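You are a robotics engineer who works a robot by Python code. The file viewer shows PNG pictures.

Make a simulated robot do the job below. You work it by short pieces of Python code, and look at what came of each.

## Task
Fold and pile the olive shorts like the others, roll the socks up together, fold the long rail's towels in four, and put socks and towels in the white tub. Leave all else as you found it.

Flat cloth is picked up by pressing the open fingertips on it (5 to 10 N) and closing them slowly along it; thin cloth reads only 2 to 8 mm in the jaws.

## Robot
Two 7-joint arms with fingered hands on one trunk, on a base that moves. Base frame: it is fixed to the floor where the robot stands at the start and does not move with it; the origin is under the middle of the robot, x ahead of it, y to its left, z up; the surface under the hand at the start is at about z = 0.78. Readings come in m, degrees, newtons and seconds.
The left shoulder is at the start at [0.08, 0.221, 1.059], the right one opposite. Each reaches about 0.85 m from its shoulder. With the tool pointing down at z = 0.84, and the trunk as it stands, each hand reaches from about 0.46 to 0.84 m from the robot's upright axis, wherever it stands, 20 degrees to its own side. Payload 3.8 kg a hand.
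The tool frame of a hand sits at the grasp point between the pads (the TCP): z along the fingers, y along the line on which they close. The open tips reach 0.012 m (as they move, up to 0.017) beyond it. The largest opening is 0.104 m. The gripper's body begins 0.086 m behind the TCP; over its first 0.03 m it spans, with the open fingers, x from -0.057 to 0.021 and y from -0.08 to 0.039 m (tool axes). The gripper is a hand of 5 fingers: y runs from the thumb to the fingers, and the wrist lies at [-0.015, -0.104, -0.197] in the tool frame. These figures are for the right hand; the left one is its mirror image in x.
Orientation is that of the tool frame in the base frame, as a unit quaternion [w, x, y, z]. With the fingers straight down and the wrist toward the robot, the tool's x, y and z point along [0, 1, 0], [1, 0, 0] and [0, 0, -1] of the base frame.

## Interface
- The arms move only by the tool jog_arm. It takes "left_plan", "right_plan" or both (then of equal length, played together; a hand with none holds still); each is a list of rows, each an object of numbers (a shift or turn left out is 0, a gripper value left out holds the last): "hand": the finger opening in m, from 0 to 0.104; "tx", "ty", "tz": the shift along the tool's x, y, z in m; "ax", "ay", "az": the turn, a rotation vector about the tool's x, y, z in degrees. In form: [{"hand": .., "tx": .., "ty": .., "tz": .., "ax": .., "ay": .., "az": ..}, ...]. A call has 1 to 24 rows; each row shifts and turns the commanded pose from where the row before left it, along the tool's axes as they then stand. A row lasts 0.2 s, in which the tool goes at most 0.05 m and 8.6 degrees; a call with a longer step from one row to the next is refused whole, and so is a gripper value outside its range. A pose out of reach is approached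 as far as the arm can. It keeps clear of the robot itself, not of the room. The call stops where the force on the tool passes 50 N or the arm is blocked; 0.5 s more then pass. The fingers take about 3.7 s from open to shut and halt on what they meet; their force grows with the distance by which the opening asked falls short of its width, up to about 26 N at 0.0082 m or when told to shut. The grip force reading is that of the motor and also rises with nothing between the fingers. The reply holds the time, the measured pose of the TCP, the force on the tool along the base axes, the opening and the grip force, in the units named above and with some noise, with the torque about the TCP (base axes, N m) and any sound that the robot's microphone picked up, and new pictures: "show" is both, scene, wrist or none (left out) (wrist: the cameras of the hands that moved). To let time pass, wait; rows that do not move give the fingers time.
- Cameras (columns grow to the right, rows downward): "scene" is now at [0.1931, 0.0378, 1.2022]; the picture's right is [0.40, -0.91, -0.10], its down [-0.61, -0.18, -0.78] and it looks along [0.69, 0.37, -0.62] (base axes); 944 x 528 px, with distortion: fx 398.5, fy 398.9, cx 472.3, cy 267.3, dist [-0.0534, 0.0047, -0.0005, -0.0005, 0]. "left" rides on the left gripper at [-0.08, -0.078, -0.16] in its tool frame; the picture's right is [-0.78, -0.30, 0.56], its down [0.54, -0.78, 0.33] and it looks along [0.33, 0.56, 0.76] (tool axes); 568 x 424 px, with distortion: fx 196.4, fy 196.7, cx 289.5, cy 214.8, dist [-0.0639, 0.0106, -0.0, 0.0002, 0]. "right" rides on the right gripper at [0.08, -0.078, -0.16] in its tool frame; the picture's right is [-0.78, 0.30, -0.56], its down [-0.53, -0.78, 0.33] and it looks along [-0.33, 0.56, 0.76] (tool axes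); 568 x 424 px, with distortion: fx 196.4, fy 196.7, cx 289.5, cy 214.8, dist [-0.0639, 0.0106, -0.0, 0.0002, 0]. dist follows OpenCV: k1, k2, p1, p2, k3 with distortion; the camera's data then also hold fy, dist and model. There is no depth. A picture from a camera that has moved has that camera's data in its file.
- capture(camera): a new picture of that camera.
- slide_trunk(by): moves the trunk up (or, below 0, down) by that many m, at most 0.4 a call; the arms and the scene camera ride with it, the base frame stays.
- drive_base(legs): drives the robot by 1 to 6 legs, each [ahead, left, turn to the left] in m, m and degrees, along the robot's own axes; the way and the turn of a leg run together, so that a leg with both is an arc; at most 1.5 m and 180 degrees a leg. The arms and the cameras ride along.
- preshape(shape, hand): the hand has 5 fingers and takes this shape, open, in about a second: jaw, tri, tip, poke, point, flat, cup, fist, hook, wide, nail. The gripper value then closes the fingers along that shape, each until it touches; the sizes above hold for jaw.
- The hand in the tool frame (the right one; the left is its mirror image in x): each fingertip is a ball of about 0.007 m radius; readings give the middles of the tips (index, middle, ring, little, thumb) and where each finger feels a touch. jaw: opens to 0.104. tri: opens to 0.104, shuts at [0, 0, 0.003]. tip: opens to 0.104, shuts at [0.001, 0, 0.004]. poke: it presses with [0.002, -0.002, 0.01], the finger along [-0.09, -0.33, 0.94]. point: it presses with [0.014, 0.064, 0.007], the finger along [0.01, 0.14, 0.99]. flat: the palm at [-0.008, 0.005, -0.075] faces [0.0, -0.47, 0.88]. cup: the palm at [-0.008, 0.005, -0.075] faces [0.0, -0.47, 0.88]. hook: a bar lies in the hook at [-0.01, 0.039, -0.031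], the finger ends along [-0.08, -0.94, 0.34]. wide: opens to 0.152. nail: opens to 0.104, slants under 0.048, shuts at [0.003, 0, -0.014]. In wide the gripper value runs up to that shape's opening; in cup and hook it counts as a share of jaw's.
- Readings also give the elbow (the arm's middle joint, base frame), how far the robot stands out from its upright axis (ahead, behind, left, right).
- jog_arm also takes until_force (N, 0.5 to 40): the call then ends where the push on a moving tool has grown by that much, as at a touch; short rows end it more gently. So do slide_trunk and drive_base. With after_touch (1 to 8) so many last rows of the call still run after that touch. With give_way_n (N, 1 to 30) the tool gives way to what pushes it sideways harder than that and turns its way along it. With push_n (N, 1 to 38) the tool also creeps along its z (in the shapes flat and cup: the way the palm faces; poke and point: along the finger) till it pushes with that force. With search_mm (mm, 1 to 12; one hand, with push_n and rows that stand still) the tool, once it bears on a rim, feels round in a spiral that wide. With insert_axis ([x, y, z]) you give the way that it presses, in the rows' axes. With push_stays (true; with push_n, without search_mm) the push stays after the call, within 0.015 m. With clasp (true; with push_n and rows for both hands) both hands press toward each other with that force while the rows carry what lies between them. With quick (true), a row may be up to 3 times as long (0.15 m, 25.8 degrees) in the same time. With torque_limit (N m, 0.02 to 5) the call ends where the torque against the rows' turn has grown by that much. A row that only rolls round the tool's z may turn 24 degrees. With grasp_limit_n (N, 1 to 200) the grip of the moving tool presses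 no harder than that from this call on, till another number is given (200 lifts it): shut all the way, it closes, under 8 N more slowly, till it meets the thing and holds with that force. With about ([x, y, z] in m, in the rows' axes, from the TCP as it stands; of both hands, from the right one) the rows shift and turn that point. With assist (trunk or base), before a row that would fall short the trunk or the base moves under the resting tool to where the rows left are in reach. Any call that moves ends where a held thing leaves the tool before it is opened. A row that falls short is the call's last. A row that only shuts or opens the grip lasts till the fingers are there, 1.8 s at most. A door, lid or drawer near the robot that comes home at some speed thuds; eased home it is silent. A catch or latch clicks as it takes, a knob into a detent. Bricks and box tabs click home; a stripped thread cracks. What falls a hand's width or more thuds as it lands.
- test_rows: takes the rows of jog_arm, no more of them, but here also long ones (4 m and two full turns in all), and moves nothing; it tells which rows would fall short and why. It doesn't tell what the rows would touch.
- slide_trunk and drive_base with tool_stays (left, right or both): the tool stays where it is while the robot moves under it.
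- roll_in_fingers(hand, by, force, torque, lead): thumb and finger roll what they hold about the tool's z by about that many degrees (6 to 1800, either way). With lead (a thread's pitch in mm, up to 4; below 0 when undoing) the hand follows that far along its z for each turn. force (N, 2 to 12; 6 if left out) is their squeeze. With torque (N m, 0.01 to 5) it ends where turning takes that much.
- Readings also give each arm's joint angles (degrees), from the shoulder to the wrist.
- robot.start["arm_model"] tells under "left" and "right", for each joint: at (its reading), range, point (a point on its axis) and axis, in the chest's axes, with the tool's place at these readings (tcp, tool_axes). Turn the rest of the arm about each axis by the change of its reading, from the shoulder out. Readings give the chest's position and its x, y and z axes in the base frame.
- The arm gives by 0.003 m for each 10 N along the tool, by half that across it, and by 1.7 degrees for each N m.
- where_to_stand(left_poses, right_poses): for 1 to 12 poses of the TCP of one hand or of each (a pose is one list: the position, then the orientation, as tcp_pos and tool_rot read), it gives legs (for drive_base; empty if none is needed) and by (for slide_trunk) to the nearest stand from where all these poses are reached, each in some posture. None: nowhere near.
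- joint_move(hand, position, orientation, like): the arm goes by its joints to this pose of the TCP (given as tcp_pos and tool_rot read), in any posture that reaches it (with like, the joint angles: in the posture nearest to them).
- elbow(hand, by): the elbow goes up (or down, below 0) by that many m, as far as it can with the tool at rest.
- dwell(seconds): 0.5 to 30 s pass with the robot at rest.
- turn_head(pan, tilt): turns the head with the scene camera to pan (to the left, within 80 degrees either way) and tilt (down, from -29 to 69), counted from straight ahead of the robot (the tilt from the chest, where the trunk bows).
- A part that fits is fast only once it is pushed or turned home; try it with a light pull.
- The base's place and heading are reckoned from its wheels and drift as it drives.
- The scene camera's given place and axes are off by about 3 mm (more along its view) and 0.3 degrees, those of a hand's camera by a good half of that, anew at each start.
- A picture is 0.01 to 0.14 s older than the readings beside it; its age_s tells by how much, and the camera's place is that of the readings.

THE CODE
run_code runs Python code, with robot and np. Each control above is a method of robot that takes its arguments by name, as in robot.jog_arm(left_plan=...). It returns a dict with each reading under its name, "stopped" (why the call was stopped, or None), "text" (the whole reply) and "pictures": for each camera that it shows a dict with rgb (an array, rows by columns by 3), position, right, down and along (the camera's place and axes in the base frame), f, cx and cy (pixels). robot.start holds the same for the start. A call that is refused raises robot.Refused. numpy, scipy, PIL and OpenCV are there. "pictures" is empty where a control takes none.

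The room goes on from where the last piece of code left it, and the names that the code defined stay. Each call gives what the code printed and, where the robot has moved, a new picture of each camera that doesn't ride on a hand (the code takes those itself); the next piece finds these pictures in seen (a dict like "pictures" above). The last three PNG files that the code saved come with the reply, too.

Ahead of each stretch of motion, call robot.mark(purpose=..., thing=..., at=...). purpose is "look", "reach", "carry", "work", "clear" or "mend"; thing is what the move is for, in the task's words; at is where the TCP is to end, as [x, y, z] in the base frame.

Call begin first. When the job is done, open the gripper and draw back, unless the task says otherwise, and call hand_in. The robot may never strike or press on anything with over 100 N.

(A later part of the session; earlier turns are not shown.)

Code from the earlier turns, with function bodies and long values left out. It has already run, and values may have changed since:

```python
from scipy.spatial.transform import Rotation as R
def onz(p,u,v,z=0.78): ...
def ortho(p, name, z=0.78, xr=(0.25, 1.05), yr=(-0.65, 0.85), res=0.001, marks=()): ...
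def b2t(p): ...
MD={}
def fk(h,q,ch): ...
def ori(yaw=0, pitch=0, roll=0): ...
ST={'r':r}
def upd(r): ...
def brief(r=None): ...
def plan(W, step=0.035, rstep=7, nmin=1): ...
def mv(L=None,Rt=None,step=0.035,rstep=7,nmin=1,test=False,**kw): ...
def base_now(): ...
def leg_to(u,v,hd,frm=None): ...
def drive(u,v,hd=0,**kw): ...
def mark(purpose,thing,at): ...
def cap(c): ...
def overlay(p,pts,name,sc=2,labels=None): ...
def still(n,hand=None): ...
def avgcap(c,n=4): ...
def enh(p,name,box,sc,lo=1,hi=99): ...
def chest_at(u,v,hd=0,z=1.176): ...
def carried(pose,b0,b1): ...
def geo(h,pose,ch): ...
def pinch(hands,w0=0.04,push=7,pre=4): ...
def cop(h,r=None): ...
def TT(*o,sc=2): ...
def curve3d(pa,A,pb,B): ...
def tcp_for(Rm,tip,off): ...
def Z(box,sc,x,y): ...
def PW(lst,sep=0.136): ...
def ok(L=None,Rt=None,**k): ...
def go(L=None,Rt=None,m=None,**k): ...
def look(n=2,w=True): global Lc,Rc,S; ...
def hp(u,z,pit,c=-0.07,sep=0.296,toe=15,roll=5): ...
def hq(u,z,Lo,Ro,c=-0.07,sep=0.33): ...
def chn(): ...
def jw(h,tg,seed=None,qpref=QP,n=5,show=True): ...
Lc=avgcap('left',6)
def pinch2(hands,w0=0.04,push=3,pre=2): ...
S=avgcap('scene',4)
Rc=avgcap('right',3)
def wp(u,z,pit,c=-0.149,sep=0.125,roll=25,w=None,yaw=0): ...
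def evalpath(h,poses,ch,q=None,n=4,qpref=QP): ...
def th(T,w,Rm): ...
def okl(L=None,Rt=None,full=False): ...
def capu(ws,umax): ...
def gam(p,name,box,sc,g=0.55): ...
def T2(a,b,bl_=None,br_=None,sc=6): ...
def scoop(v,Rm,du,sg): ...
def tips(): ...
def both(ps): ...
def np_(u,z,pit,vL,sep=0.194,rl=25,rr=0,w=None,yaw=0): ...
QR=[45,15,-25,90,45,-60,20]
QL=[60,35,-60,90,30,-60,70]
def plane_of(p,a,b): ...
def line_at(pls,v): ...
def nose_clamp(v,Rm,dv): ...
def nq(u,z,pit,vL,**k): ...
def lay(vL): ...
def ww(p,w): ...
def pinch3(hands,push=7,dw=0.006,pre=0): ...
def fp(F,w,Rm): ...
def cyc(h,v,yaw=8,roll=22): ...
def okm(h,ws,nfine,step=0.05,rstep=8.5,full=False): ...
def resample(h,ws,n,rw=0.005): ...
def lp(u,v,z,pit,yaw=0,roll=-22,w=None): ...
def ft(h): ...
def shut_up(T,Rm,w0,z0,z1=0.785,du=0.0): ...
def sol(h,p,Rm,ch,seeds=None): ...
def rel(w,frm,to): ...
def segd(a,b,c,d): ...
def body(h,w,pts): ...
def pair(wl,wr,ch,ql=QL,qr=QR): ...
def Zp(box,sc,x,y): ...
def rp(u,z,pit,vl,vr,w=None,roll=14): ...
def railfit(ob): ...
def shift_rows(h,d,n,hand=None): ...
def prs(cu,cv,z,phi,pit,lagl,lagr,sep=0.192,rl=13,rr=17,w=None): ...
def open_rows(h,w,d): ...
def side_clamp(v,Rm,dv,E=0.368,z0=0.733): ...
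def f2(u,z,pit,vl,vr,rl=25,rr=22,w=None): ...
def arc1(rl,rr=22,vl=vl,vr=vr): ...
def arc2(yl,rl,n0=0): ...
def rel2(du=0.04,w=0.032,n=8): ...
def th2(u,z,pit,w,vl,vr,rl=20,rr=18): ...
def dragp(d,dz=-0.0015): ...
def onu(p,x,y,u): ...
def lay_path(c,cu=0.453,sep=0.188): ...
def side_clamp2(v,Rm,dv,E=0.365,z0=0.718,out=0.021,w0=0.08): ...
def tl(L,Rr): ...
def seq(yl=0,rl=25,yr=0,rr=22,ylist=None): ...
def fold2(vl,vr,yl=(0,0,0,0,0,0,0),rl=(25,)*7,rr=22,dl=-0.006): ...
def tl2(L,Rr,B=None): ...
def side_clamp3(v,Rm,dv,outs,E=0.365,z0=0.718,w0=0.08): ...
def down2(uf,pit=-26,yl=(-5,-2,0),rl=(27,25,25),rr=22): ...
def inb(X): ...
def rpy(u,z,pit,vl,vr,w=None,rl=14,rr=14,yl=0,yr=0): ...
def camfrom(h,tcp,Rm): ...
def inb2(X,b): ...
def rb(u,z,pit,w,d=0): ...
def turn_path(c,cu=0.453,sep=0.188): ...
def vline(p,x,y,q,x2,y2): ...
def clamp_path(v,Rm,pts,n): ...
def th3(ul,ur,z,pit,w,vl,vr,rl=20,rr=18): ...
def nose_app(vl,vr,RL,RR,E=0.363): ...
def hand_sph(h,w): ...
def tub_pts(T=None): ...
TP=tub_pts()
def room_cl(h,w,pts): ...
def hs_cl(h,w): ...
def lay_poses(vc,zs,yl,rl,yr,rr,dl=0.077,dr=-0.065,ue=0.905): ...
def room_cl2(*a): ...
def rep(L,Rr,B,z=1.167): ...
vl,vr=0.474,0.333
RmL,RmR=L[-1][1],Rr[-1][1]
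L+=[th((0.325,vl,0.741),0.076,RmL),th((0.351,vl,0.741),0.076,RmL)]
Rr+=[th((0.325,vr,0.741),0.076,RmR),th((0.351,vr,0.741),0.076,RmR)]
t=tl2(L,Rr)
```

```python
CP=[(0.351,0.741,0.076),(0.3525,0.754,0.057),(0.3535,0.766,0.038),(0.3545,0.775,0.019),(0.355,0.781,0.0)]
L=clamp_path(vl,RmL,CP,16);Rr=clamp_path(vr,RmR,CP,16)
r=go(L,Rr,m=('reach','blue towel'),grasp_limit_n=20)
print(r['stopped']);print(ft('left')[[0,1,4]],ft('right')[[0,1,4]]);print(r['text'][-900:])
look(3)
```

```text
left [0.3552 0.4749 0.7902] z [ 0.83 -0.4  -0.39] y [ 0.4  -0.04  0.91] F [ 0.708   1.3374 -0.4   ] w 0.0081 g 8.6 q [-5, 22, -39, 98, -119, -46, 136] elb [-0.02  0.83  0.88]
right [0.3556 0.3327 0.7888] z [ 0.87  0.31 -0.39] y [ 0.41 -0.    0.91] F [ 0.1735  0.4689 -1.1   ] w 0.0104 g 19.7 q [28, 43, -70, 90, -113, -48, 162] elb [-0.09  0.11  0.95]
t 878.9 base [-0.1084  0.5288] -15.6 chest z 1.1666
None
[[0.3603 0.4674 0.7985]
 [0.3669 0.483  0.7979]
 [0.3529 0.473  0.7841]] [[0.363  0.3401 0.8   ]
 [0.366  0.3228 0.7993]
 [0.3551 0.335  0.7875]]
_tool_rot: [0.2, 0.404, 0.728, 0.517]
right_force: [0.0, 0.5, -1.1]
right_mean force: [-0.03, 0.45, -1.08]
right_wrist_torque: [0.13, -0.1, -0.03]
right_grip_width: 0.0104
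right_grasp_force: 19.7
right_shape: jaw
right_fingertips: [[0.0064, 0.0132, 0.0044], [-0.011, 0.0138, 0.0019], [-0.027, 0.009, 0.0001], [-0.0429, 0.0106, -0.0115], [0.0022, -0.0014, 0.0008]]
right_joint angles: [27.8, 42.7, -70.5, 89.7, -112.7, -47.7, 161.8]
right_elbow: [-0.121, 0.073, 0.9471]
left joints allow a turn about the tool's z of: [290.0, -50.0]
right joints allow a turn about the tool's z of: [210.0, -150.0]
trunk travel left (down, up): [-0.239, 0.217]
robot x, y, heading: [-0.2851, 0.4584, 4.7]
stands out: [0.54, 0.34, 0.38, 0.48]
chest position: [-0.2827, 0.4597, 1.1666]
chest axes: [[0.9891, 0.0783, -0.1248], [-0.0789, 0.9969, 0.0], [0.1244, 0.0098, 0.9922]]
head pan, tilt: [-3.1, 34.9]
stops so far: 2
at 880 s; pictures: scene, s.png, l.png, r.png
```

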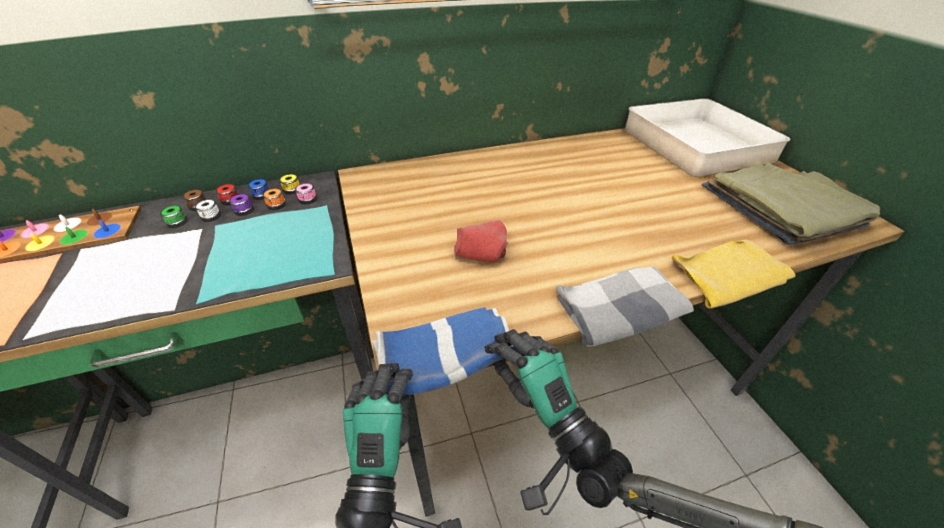

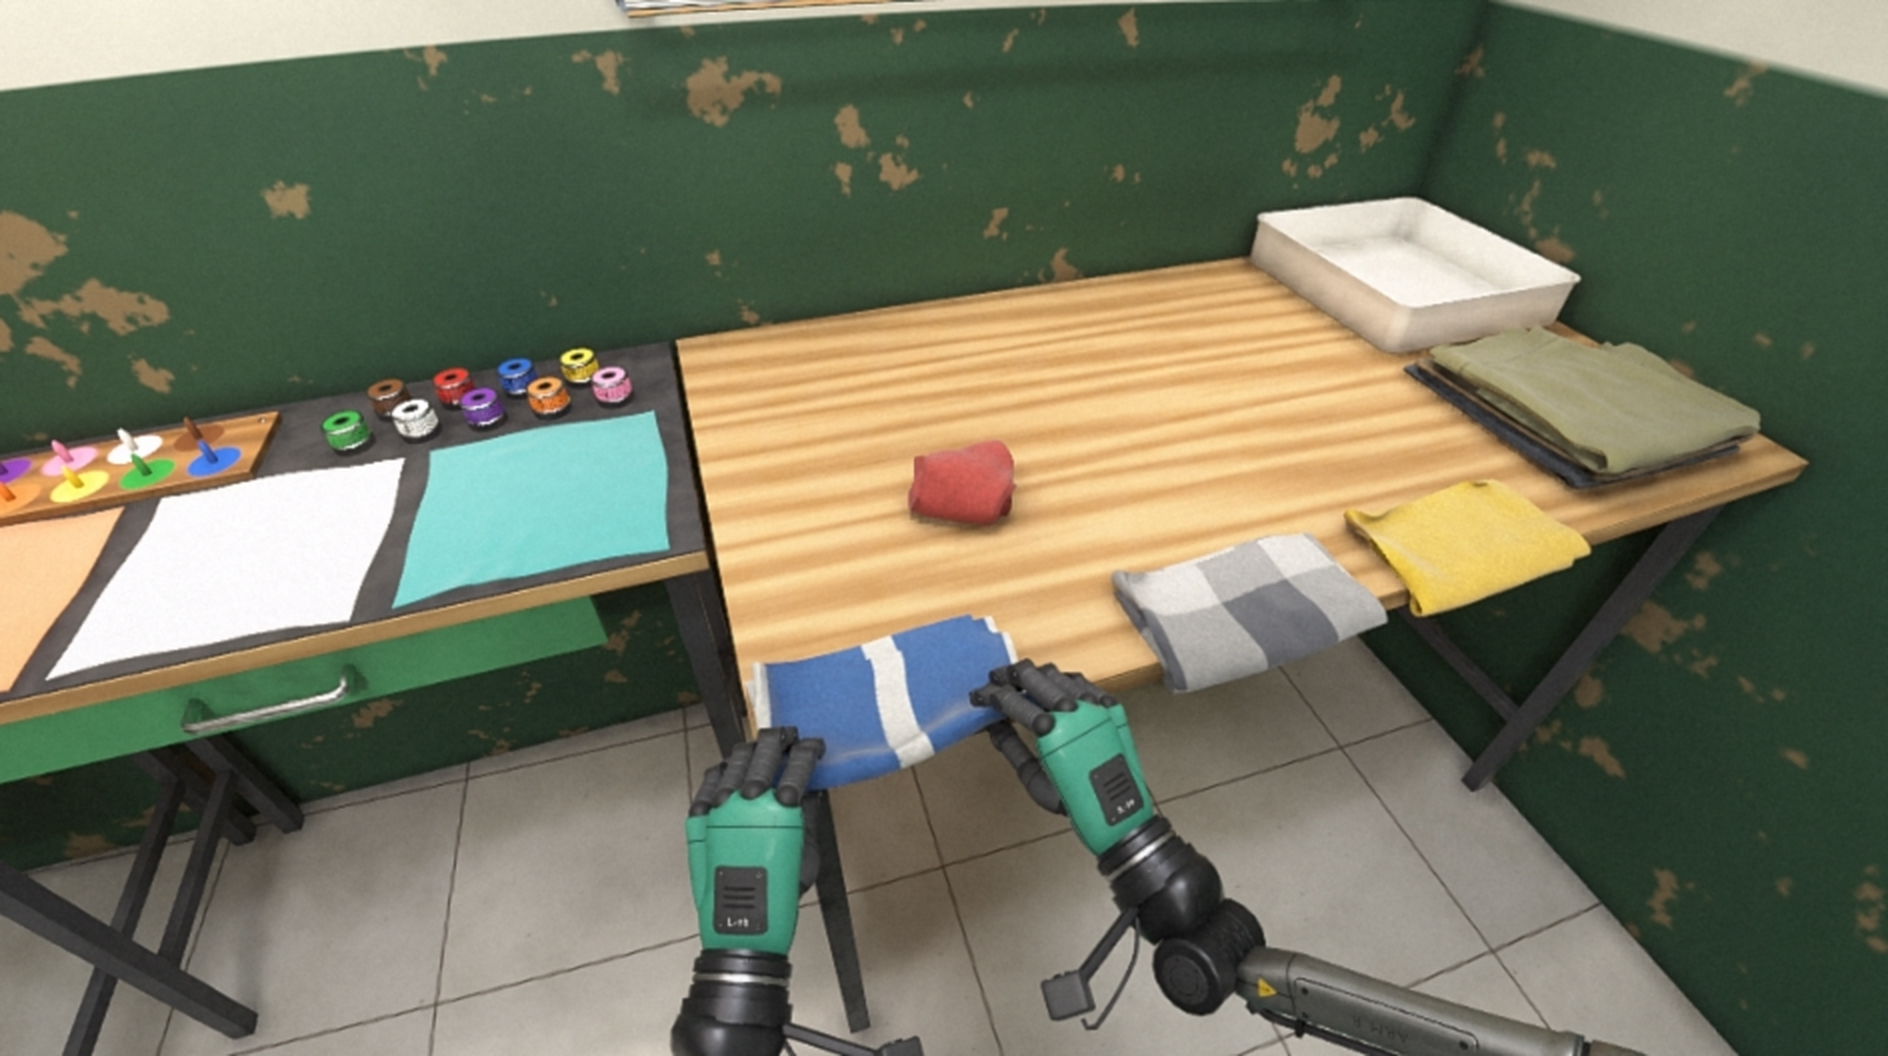

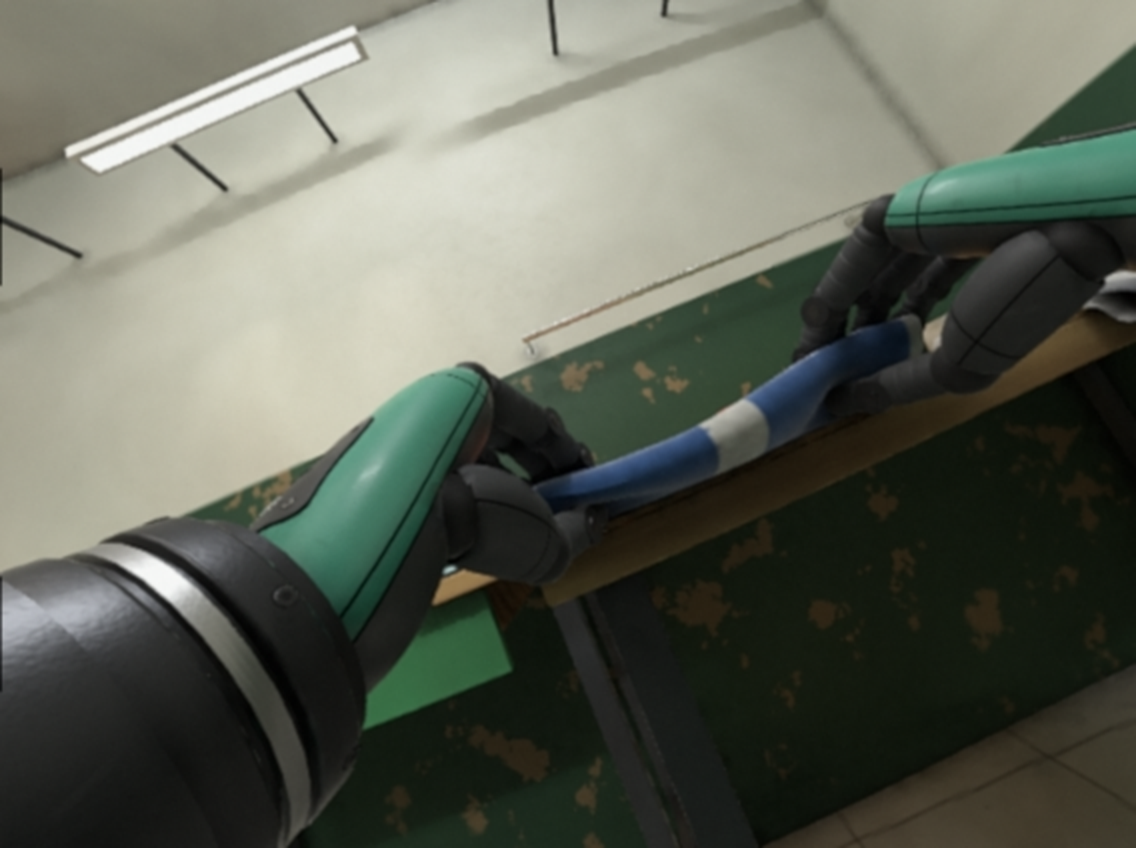

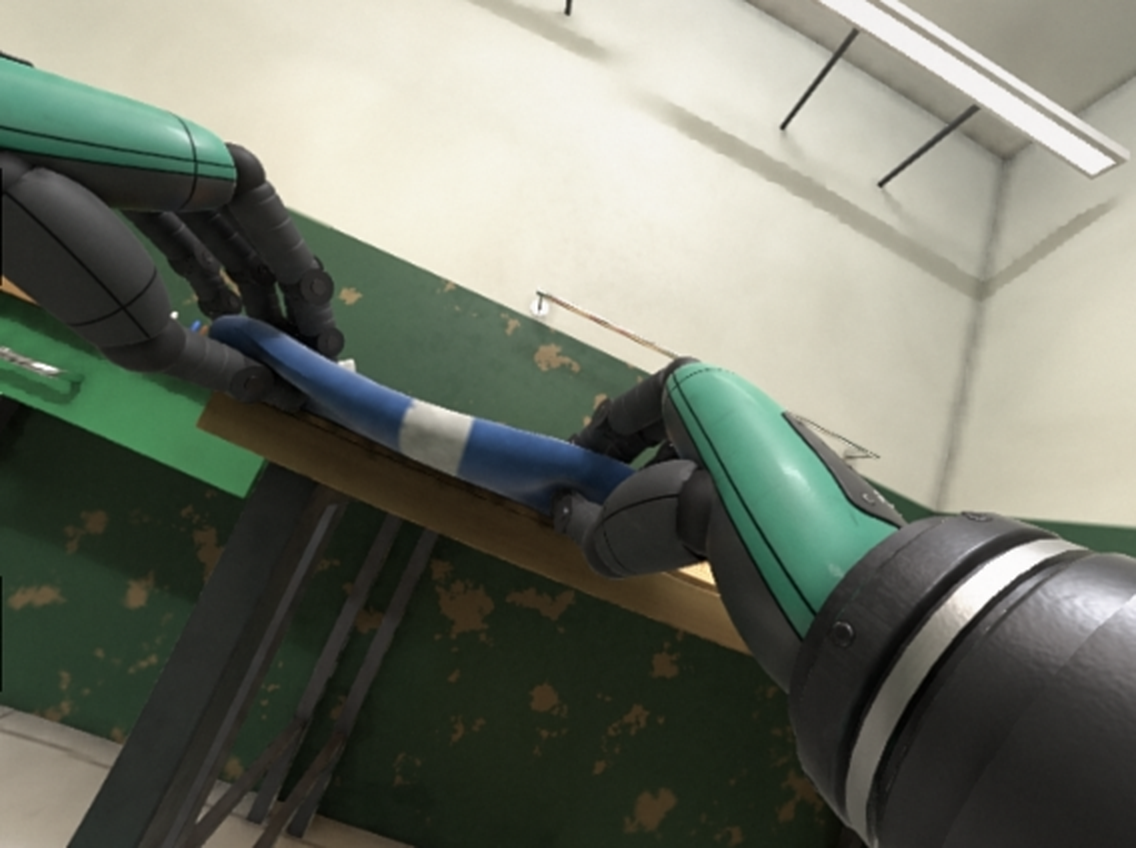

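```python
BT=(0.20,-0.30,-10)
def carry_path(vl,vr,RL0,RR0,vc=-0.535,ue=0.94,zc=1.005,RL1=(-16,-9),RR1=(-8,15)):
    b=base_now();sep=vl-vr
    eL=rel(((ue,vc+sep/2+0.006,zc),ori(RL1[0],44,RL1[1])),BT,b);eR=rel(((ue,vc-sep/2+0.006,zc),ori(RR1[0],44,RR1[1])),BT,b)
    out=[]
    for h,v,R0,e in(('left',vl,RL0,eL),('right',vr,RR0,eR)):
        rv=R.from_matrix(e[1]@R0.T).as_rotvec();W=[]
        for u,z,fv,fr in[(0.357,0.82,0,0.03),(0.366,0.868,0,0.12),(0.385,0.915,0.03,0.25),(0.43,0.962,0.2,0.45),(0.52,0.995,0.58,0.75)]:
            if fv>0.1: u=0.385+(e[0][0]-0.385)*(fv-0.03)/0.97
            W.append(((u,v+(e[0][1]-v)*fv,z),R.from_rotvec(rv*fr).as_matrix()@R0))
        out.append(W+[e])
    return out
L,Rr=carry_path(vl,vr,RmL,RmR)
print([np.round(w[0],3).tolist() for w in L]);print([round(float(np.linalg.norm(np.array(a[0])-np.array(b[0]))),3) for a,b in zip(L,Rr)])
t=tl2(L,Rr);print(t)
for h,W,qp in(('left',L,QL),('right',Rr,QR)):
    print(evalpath(h,W,chn(),q=np.array(ST['r'][h+'_joint angles'],float),qpref=qp))
print([round(pair(a,b,chn())[3],3) for a,b in zip(L,Rr)])
```

```text
[[0.357, 0.474, 0.82], [0.366, 0.474, 0.868], [0.385, 0.469, 0.915], [0.425, 0.439, 0.962], [0.514, 0.372, 0.995], [0.613, 0.299, 1.005]]
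[0.141, 0.141, 0.141, 0.141, 0.141, 0.141]
every row is in reach
(np.float64(0.0), 20, -38, np.float64(0.7), [[16, 39, -67, 105, -90, -65, 123], [30, 46, -78, 116, -76, -70, 116], [39, 50, -78, 123, -62, -68, 109], [47, 47, -73, 124, -43, -63, 98], [60, 33, -67, 105, -21, -53, 85], [73, 14, -67, 69, -6, -38, 75]])
(np.float64(0.0), 13, -22, np.float64(0.06), [[40, 49, -84, 98, -98, -52, 153], [42, 53, -82, 108, -86, -47, 143], [39, 54, -70, 115, -72, -39, 130], [32, 49, -49, 117, -44, -29, 102], [43, 40, -40, 101, -3, -26, 64], [60, 29, -41, 71, 24, -22, 36]])
[np.float64(0.057), np.float64(0.055), np.float64(0.051), np.float64(0.045), np.float64(0.036), np.float64(0.028)]
at 880 s; pictures: scene
```

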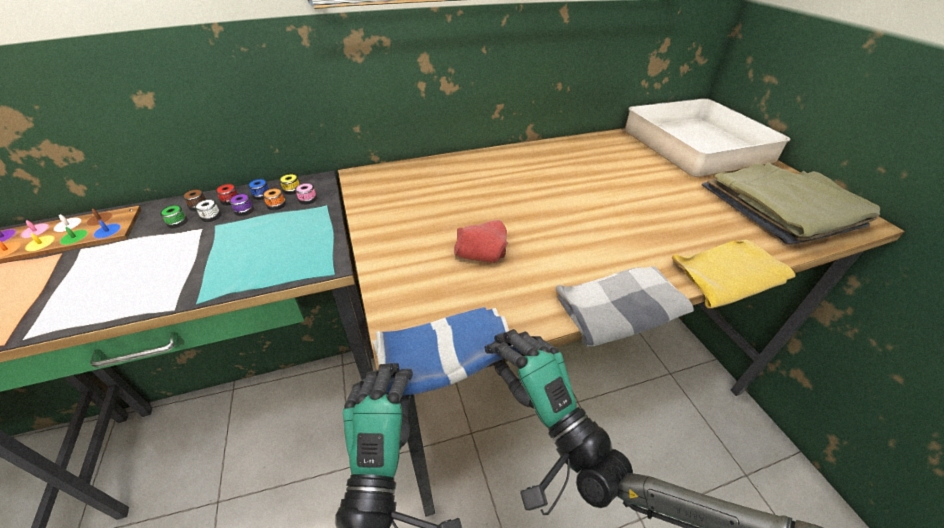

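```python
r=go(L,Rr,m=('carry','blue towel'),step=0.022,rstep=4)
print(r['stopped'])
for h in('left','right'):
    e=b2t(r[h+'_elbow']);print(h,rel((e,np.eye(3)),base_now(),BT)[0])
look(3)
```

```text
left [0.6125 0.2991 1.0055] z [ 0.58 -0.4  -0.71] y [ 0.67 -0.27  0.7 ] F [ 0.4895  0.4587 -0.3   ] w 0.0025 g 9.1 q [60, 5, -43, 67, -10, -35, 52] elb [0.23 0.67 1.  ]
right [0.5994 0.159  1.0049] z [ 0.71  0.09 -0.69] y [ 0.7  -0.17  0.7 ] F [-0.4445 -0.0488 -1.2   ] w 0.007 g 19.8 q [79, 37, -76, 69, 4, -16, 83] elb [0.06 0.09 1.09]
t 885.1 base [-0.1084  0.5288] -15.6 chest z 1.1663
None
left [ 0.5242 -0.1281  1.0039]
right [ 0.4102 -0.7174  1.089 ]
at 886 s; pictures: scene, s.png, l.png, r.png
```

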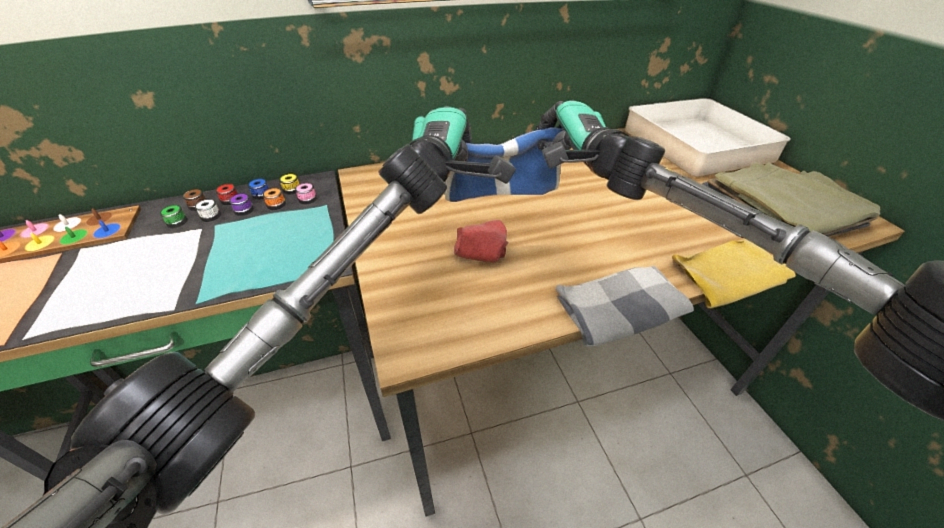

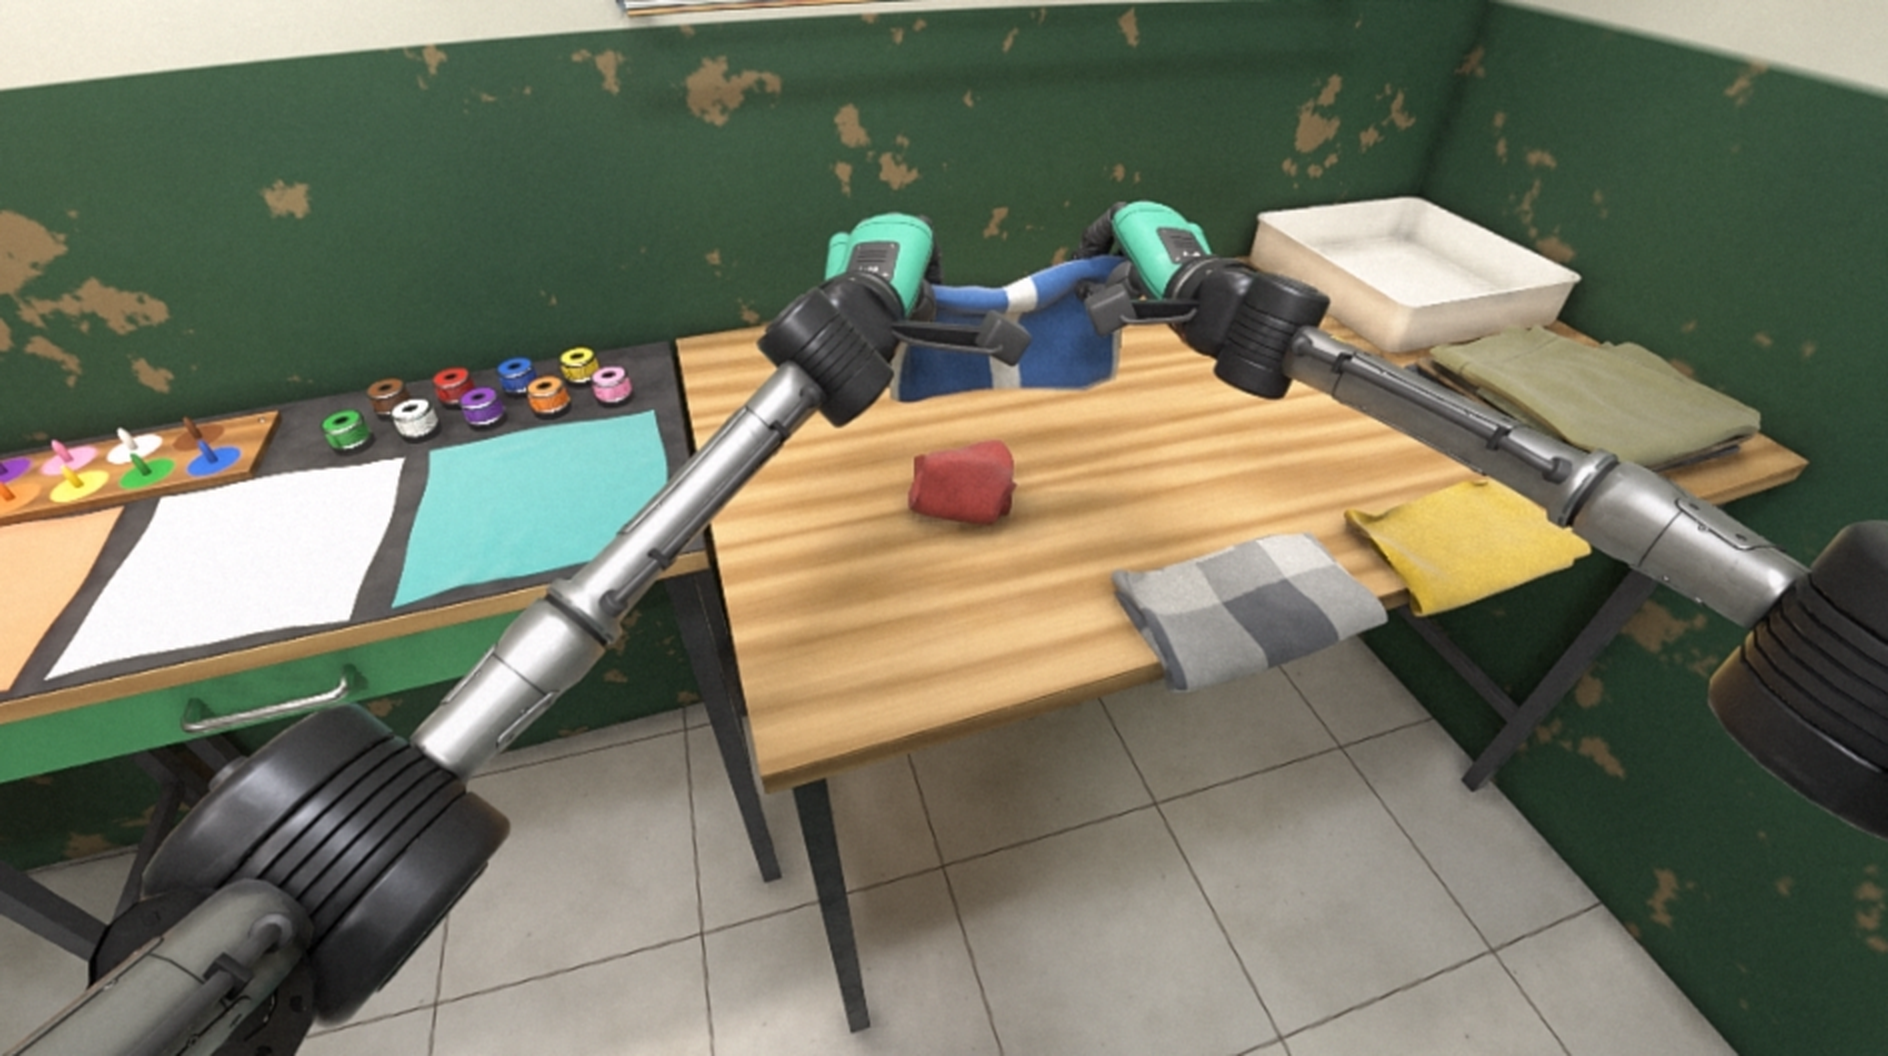

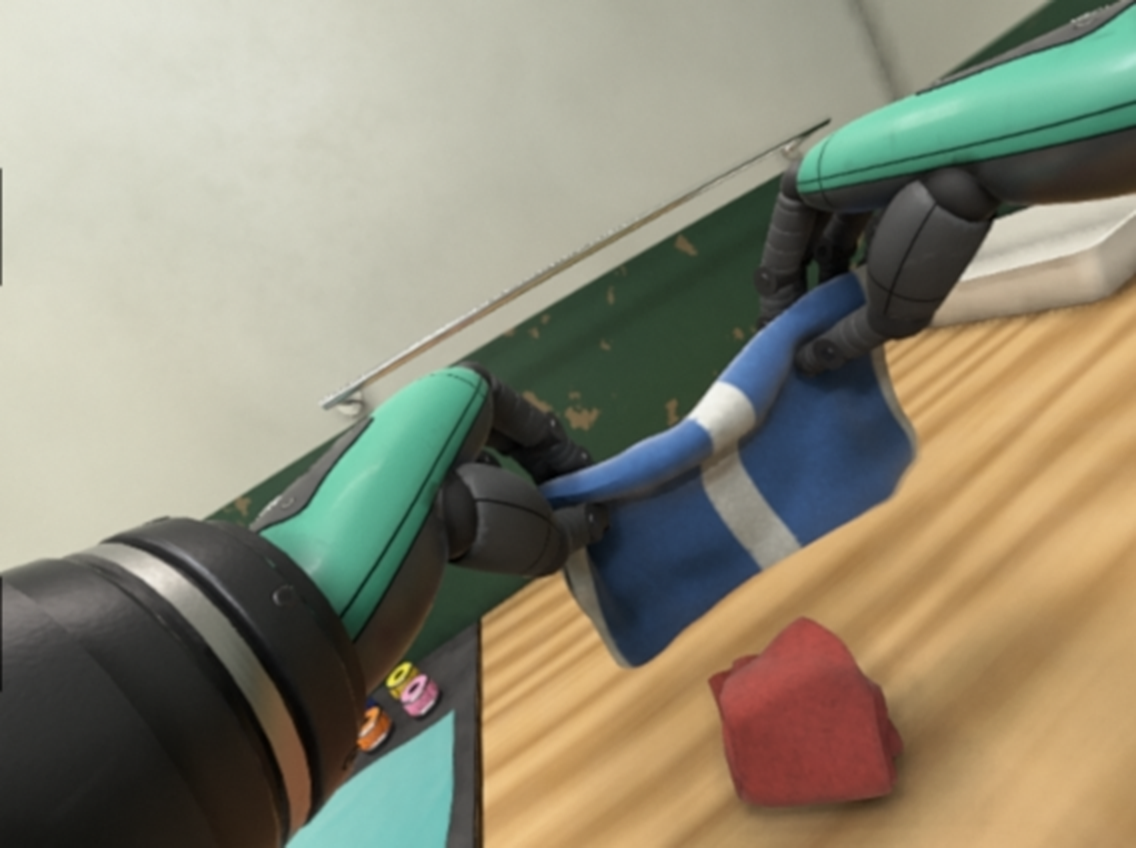

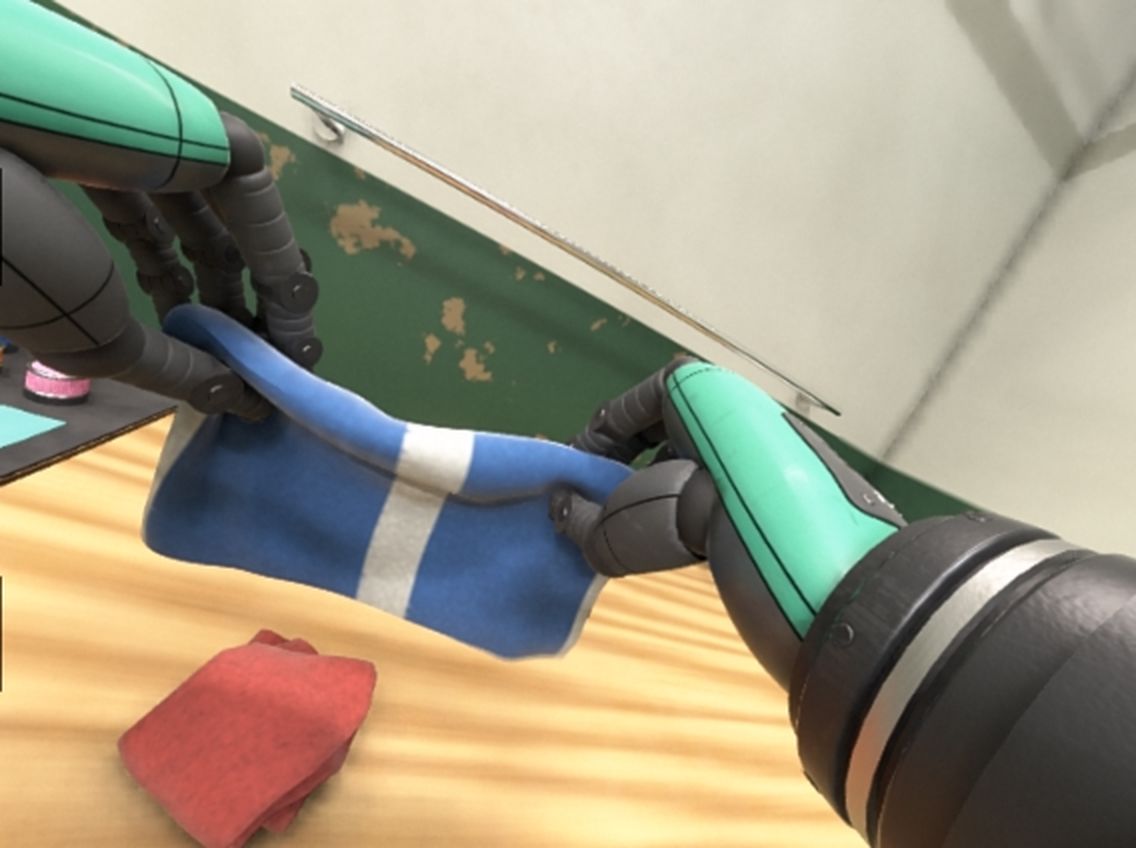

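```python
q=np.array(ST['r']['right_joint angles'],float)
out=fk('right',q,chn());pts=out[2] if len(out)>2 else None
print(len(out));
for x in out[2:]: print(np.round(np.array(x),3))
sh,el,wr=[rel((pts[i],np.eye(3)),base_now(),BT)[0] for i in(1,3,5)]
def circle(sh,el,wr,angs):
    ax=(wr-sh)/np.linalg.norm(wr-sh)
    return [sh+R.from_rotvec(ax*np.radians(a)).as_matrix()@(el-sh) for a in angs]
print(sh,el,wr)
for a,e in zip(range(0,90,10),circle(sh,el,wr,range(0,90,10))): print(a,np.round(e,3))
TT((Lc,800,545),(Rc,408,618));TT((Lc,762,568),(Rc,358,598));TT((Lc,632,665),(Rc,148,548));TT((Lc,915,455),(Rc,560,655))
```

```text
4
[[-0.102  0.369  1.161]
 [-0.121  0.303  1.161]
 [-0.072  0.234  1.139]
 [ 0.068  0.09   1.088]
 [ 0.176  0.088  1.076]
 [ 0.392  0.142  1.065]
 [ 0.446  0.141  1.058]]
[[-0.269 -0.963 -0.   ]
 [-0.309  0.086 -0.947]
 [ 0.563 -0.786 -0.255]
 [ 0.107 -0.237  0.966]
 [ 0.969  0.244 -0.047]
 [ 0.124 -0.31   0.943]
 [ 0.99  -0.022 -0.137]]
[ 0.2096 -0.5263  1.1615] [ 0.418  -0.7195  1.0884] [ 0.7357 -0.6358  1.0655]
0 [ 0.418 -0.72   1.088]
10 [ 0.415 -0.712  1.064]
20 [ 0.414 -0.699  1.041]
30 [ 0.413 -0.684  1.02 ]
40 [ 0.414 -0.664  1.002]
50 [ 0.416 -0.643  0.988]
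60 [ 0.419 -0.619  0.978]
70 [ 0.423 -0.594  0.972]
80 [ 0.428 -0.568  0.97 ]
   [0.6107 0.2072 0.9065] [[1.9, 1.5], [0.5, -2.5]]
   [0.6119 0.2345 0.9105] [[1.5, 1.4], [0.6, -2.1]]
   [0.6079 0.3246 0.9156] [[2.1, 2.6], [1.7, -3.7]]
   [0.5958 0.1227 0.9159] [[2.0, 1.2], [0.1, -2.3]]
at 886 s; pictures: none, as the robot has not moved
```

```python
mark('carry','blue towel',(0.94,-0.53,1.005))
r=upd(robot.elbow(hand='right',by=-0.105));brief()
e=rel((b2t(r['right_elbow']),np.eye(3)),base_now(),BT)[0];print(e)
if e[1]>-0.655 and r['right_grasp_force']>5 and r['left_grasp_force']>5:
    r=drive(*BT);print(r['stopped']);brief();look(4)
```

```text
left [0.6124 0.2987 1.0049] z [ 0.58 -0.4  -0.71] y [ 0.67 -0.27  0.7 ] F [ 0.6977  1.0214 -0.3   ] w 0.0011 g 9.1 q [60, 5, -43, 67, -10, -35, 52] elb [0.23 0.67 1.  ]
right [0.5996 0.1579 1.005 ] z [ 0.71  0.09 -0.69] y [ 0.7  -0.17  0.7 ] F [-0.1876  0.0694 -1.2   ] w 0.007 g 20.3 q [54, 19, -24, 68, 31, -26, 12] elb [0.07 0.17 0.99]
t 888.2 base [-0.1084  0.5288] -15.6 chest z 1.1668
[ 0.4084 -0.6447  0.9909]
STOPPED: stopped in leg 1: the robot was blocked (the scanner: something stands in the base's way); the commanded pose is now the measured one
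stopped in leg 1: the robot was blocked (the scanner: something stands in the base's way); the commanded pose is now the measured one
left [ 0.9408 -0.4161  1.0048] z [ 0.62 -0.33 -0.71] y [ 0.69 -0.19  0.7 ] F [ 0.663   0.9276 -0.5   ] w 0.0011 g 8.5 q [60, 5, -43, 67, -10, -35, 52] elb [ 0.52 -0.09  1.  ]
right [ 0.9431 -0.5567  1.0048] z [ 0.7   0.17 -0.69] y [ 0.71 -0.09  0.7 ] F [-0.2364  0.5139 -1.2   ] w 0.007 g 19.7 q [54, 19, -24, 68, 30, -25, 12] elb [ 0.41 -0.61  0.99]
t 897.6 base [ 0.1982 -0.2615] -9.4 chest z 1.167
at 899 s; pictures: scene, s.png, l.png, r.png
```

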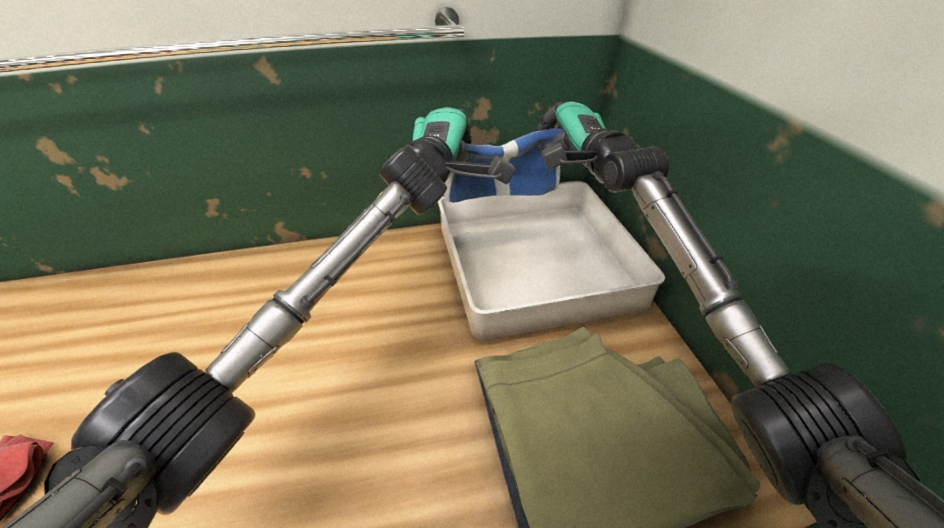

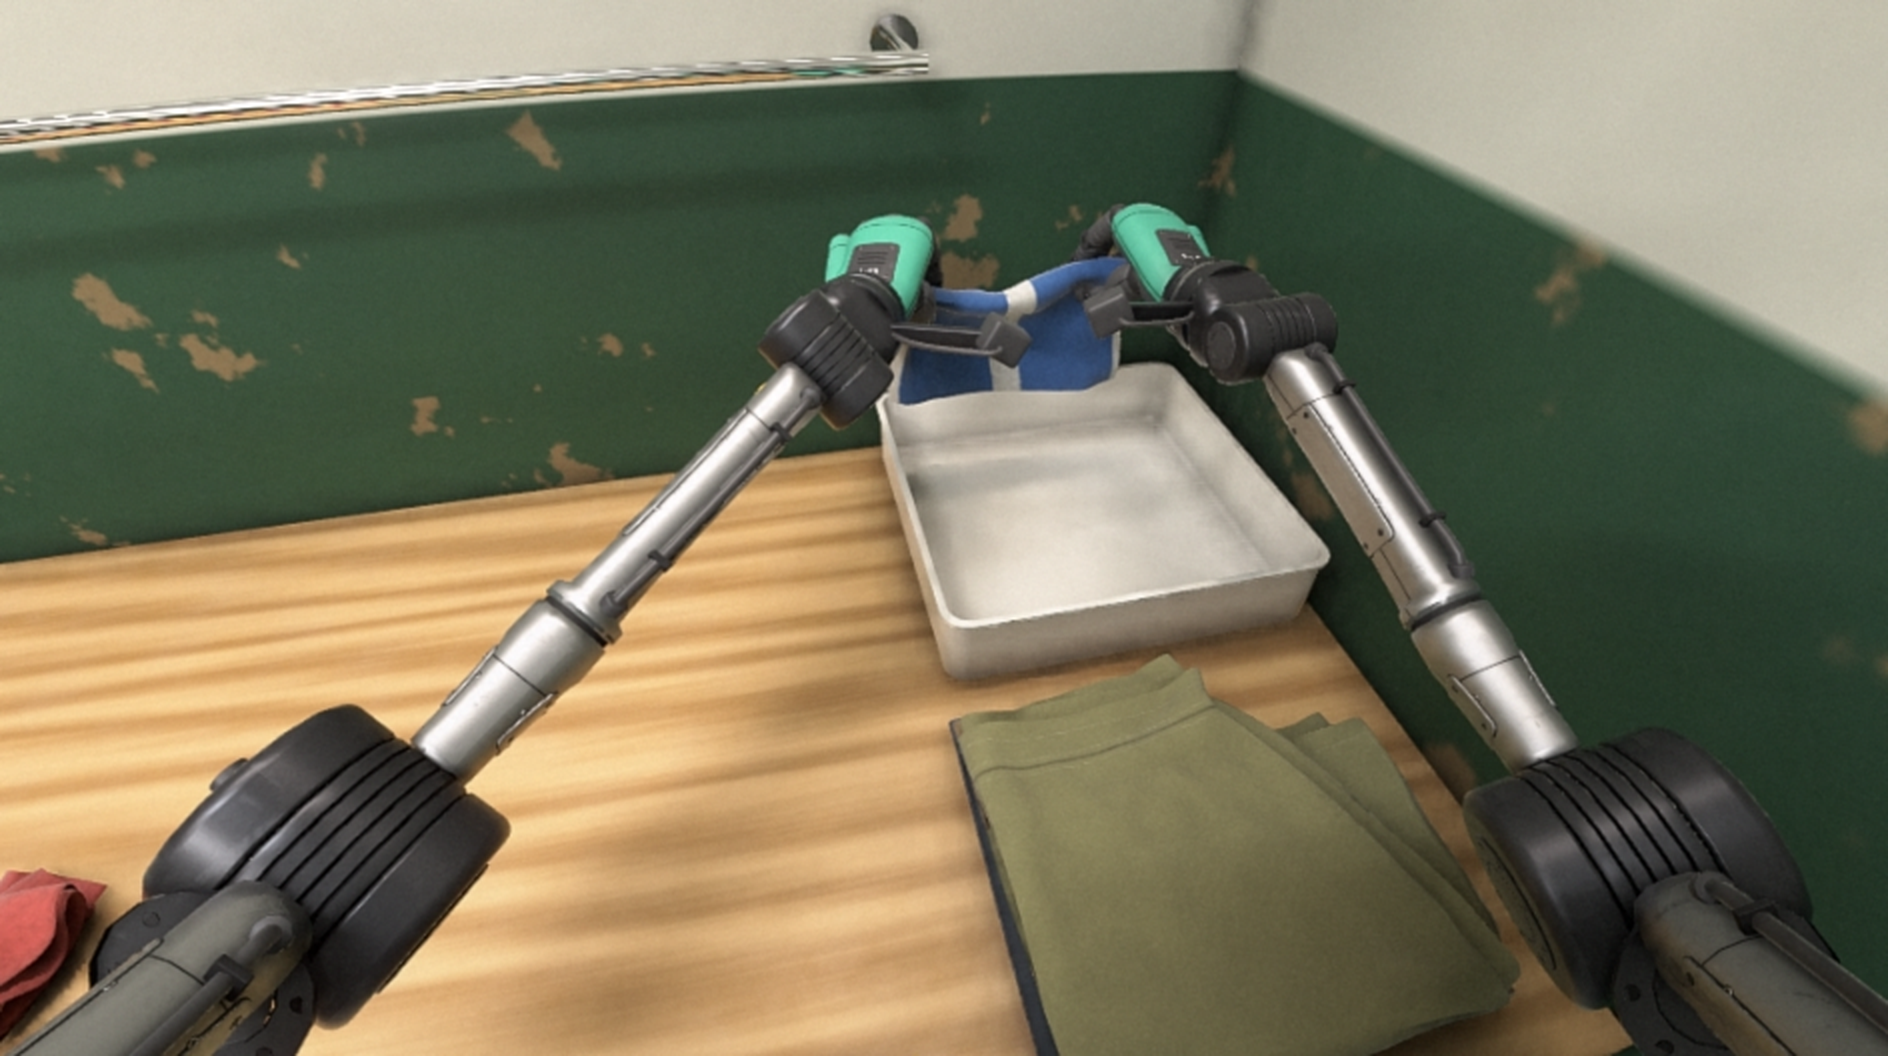

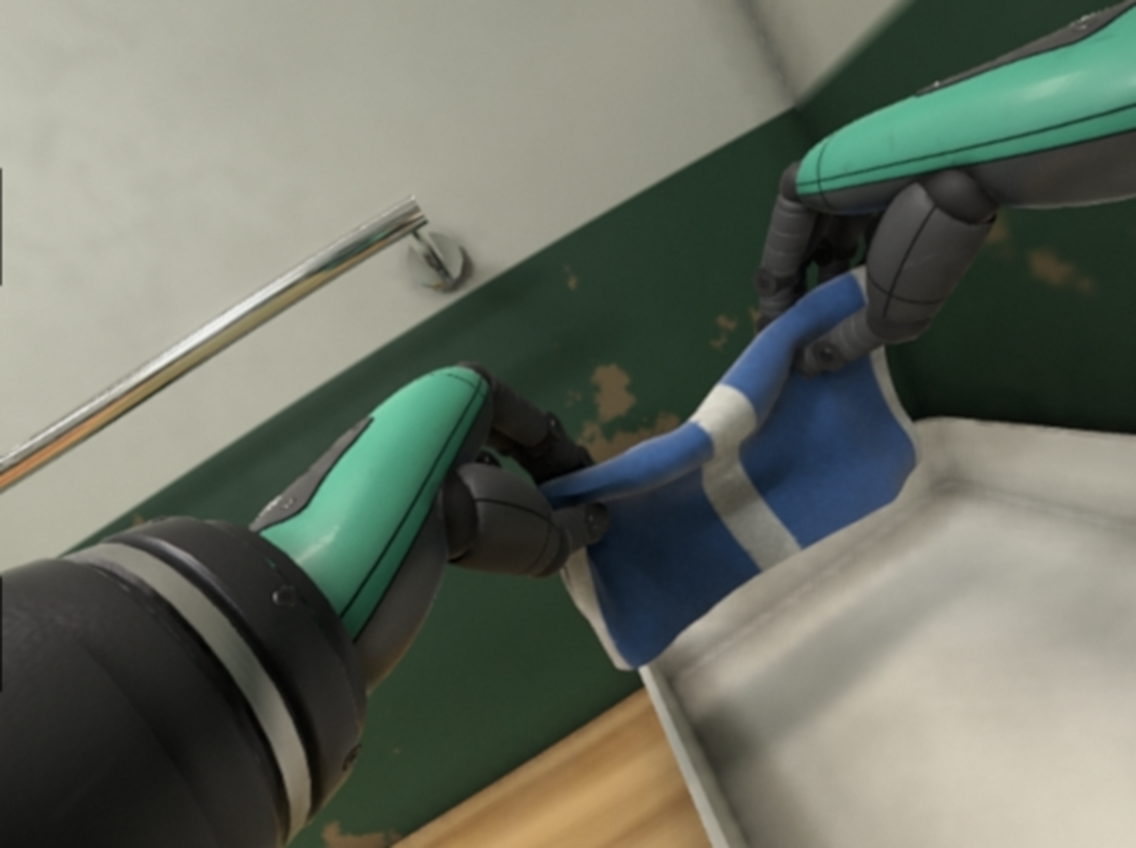

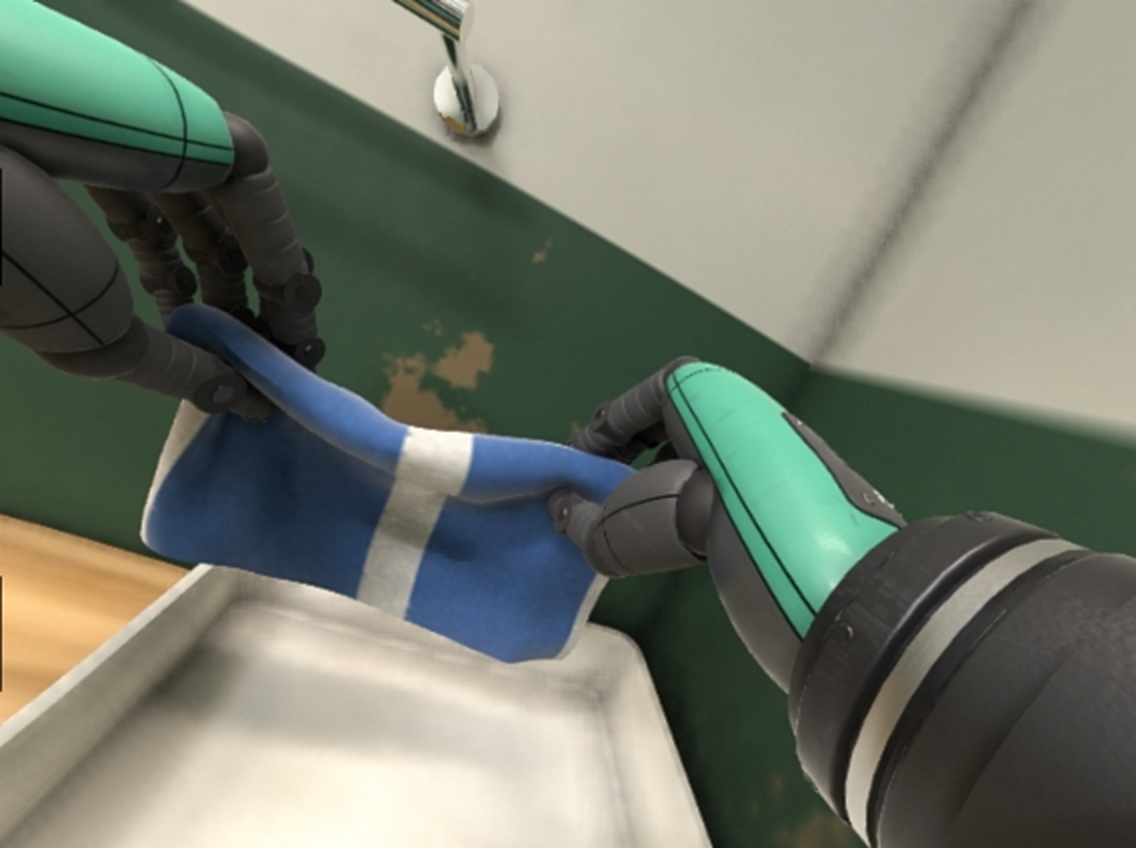

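```python
ortho(S,'o1.png',0.857,(0.6,1.15),(-0.85,-0.25),0.0006)
for n,px in [('near left outer',(950,628)),('near right outer',(1330,560)),('far right',(1172,365)),('left rim far',(880,408)),('left rim inner near',(948,605)),('near rim inner',(1100,600)),('right rim inner',(1300,520))]:
    print(n,onz(S,px[0]/2,px[1]/2,0.857))
print('table right edge',onz(S,1312/2,603/2,0.778),onz(S,1460/2,815/2,0.778),'back',onz(S,870/2,448/2,0.778),onz(S,400/2,507/2,0.778))
print('corner');TT((S,1238,70),(Lc,797,107),(Rc,810,365))
print('tub far right');TT((S,1166,366),(Lc,928,420),(Rc,622,632))
print('tub far left');TT((Lc,640,668),(Rc,200,566))
print('floor corner');TT((S,1160,422),(Lc,935,487),(Rc,603,695))
print(onz(Lc,1100/2,432/2,0.857),onz(Rc,705/2,820/2,0.857),onz(Lc,712/2,845/2,0.857),onz(Rc,5/2,725/2,0.857))
```

```text
near left outer [ 0.7165 -0.3843  0.857 ]
near right outer [ 0.7206 -0.7059  0.857 ]
far right [ 1.0387 -0.7108  0.857 ]
left rim far [ 1.0193 -0.3808  0.857 ]
left rim inner near [ 0.7394 -0.388   0.857 ]
near rim inner [ 0.7195 -0.5035  0.857 ]
right rim inner [ 0.7713 -0.7085  0.857 ]
table right edge [ 0.7416 -0.7302  0.778 ] [ 0.5271 -0.7226  0.778 ] back [ 1.0624 -0.3727  0.778 ] [1.0651 0.1228 0.778 ]
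corner
   [ 1.0688 -0.7318  1.1449] [[-0.2, -0.1], [0.0, 0.3], [0.4, 0.1]]
tub far right
   [ 1.037  -0.6974  0.8617] [[-1.8, -1.4], [-1.9, 1.1], [3.2, 3.4]]
tub far left
   [ 0.987  -0.3852  0.8623] [[1.9, 2.2], [1.2, -3.1]]
floor corner
   [ 1.0949 -0.7463  0.7381] [[0.4, 0.4], [2.9, 0.0], [-1.5, -2.8]]
[ 0.9358 -0.7153  0.857 ] [ 0.9032 -0.7159  0.857 ] [ 0.8856 -0.3825  0.857 ] [ 0.8931 -0.3855  0.857 ]
at 899 s; pictures: o1.png
```

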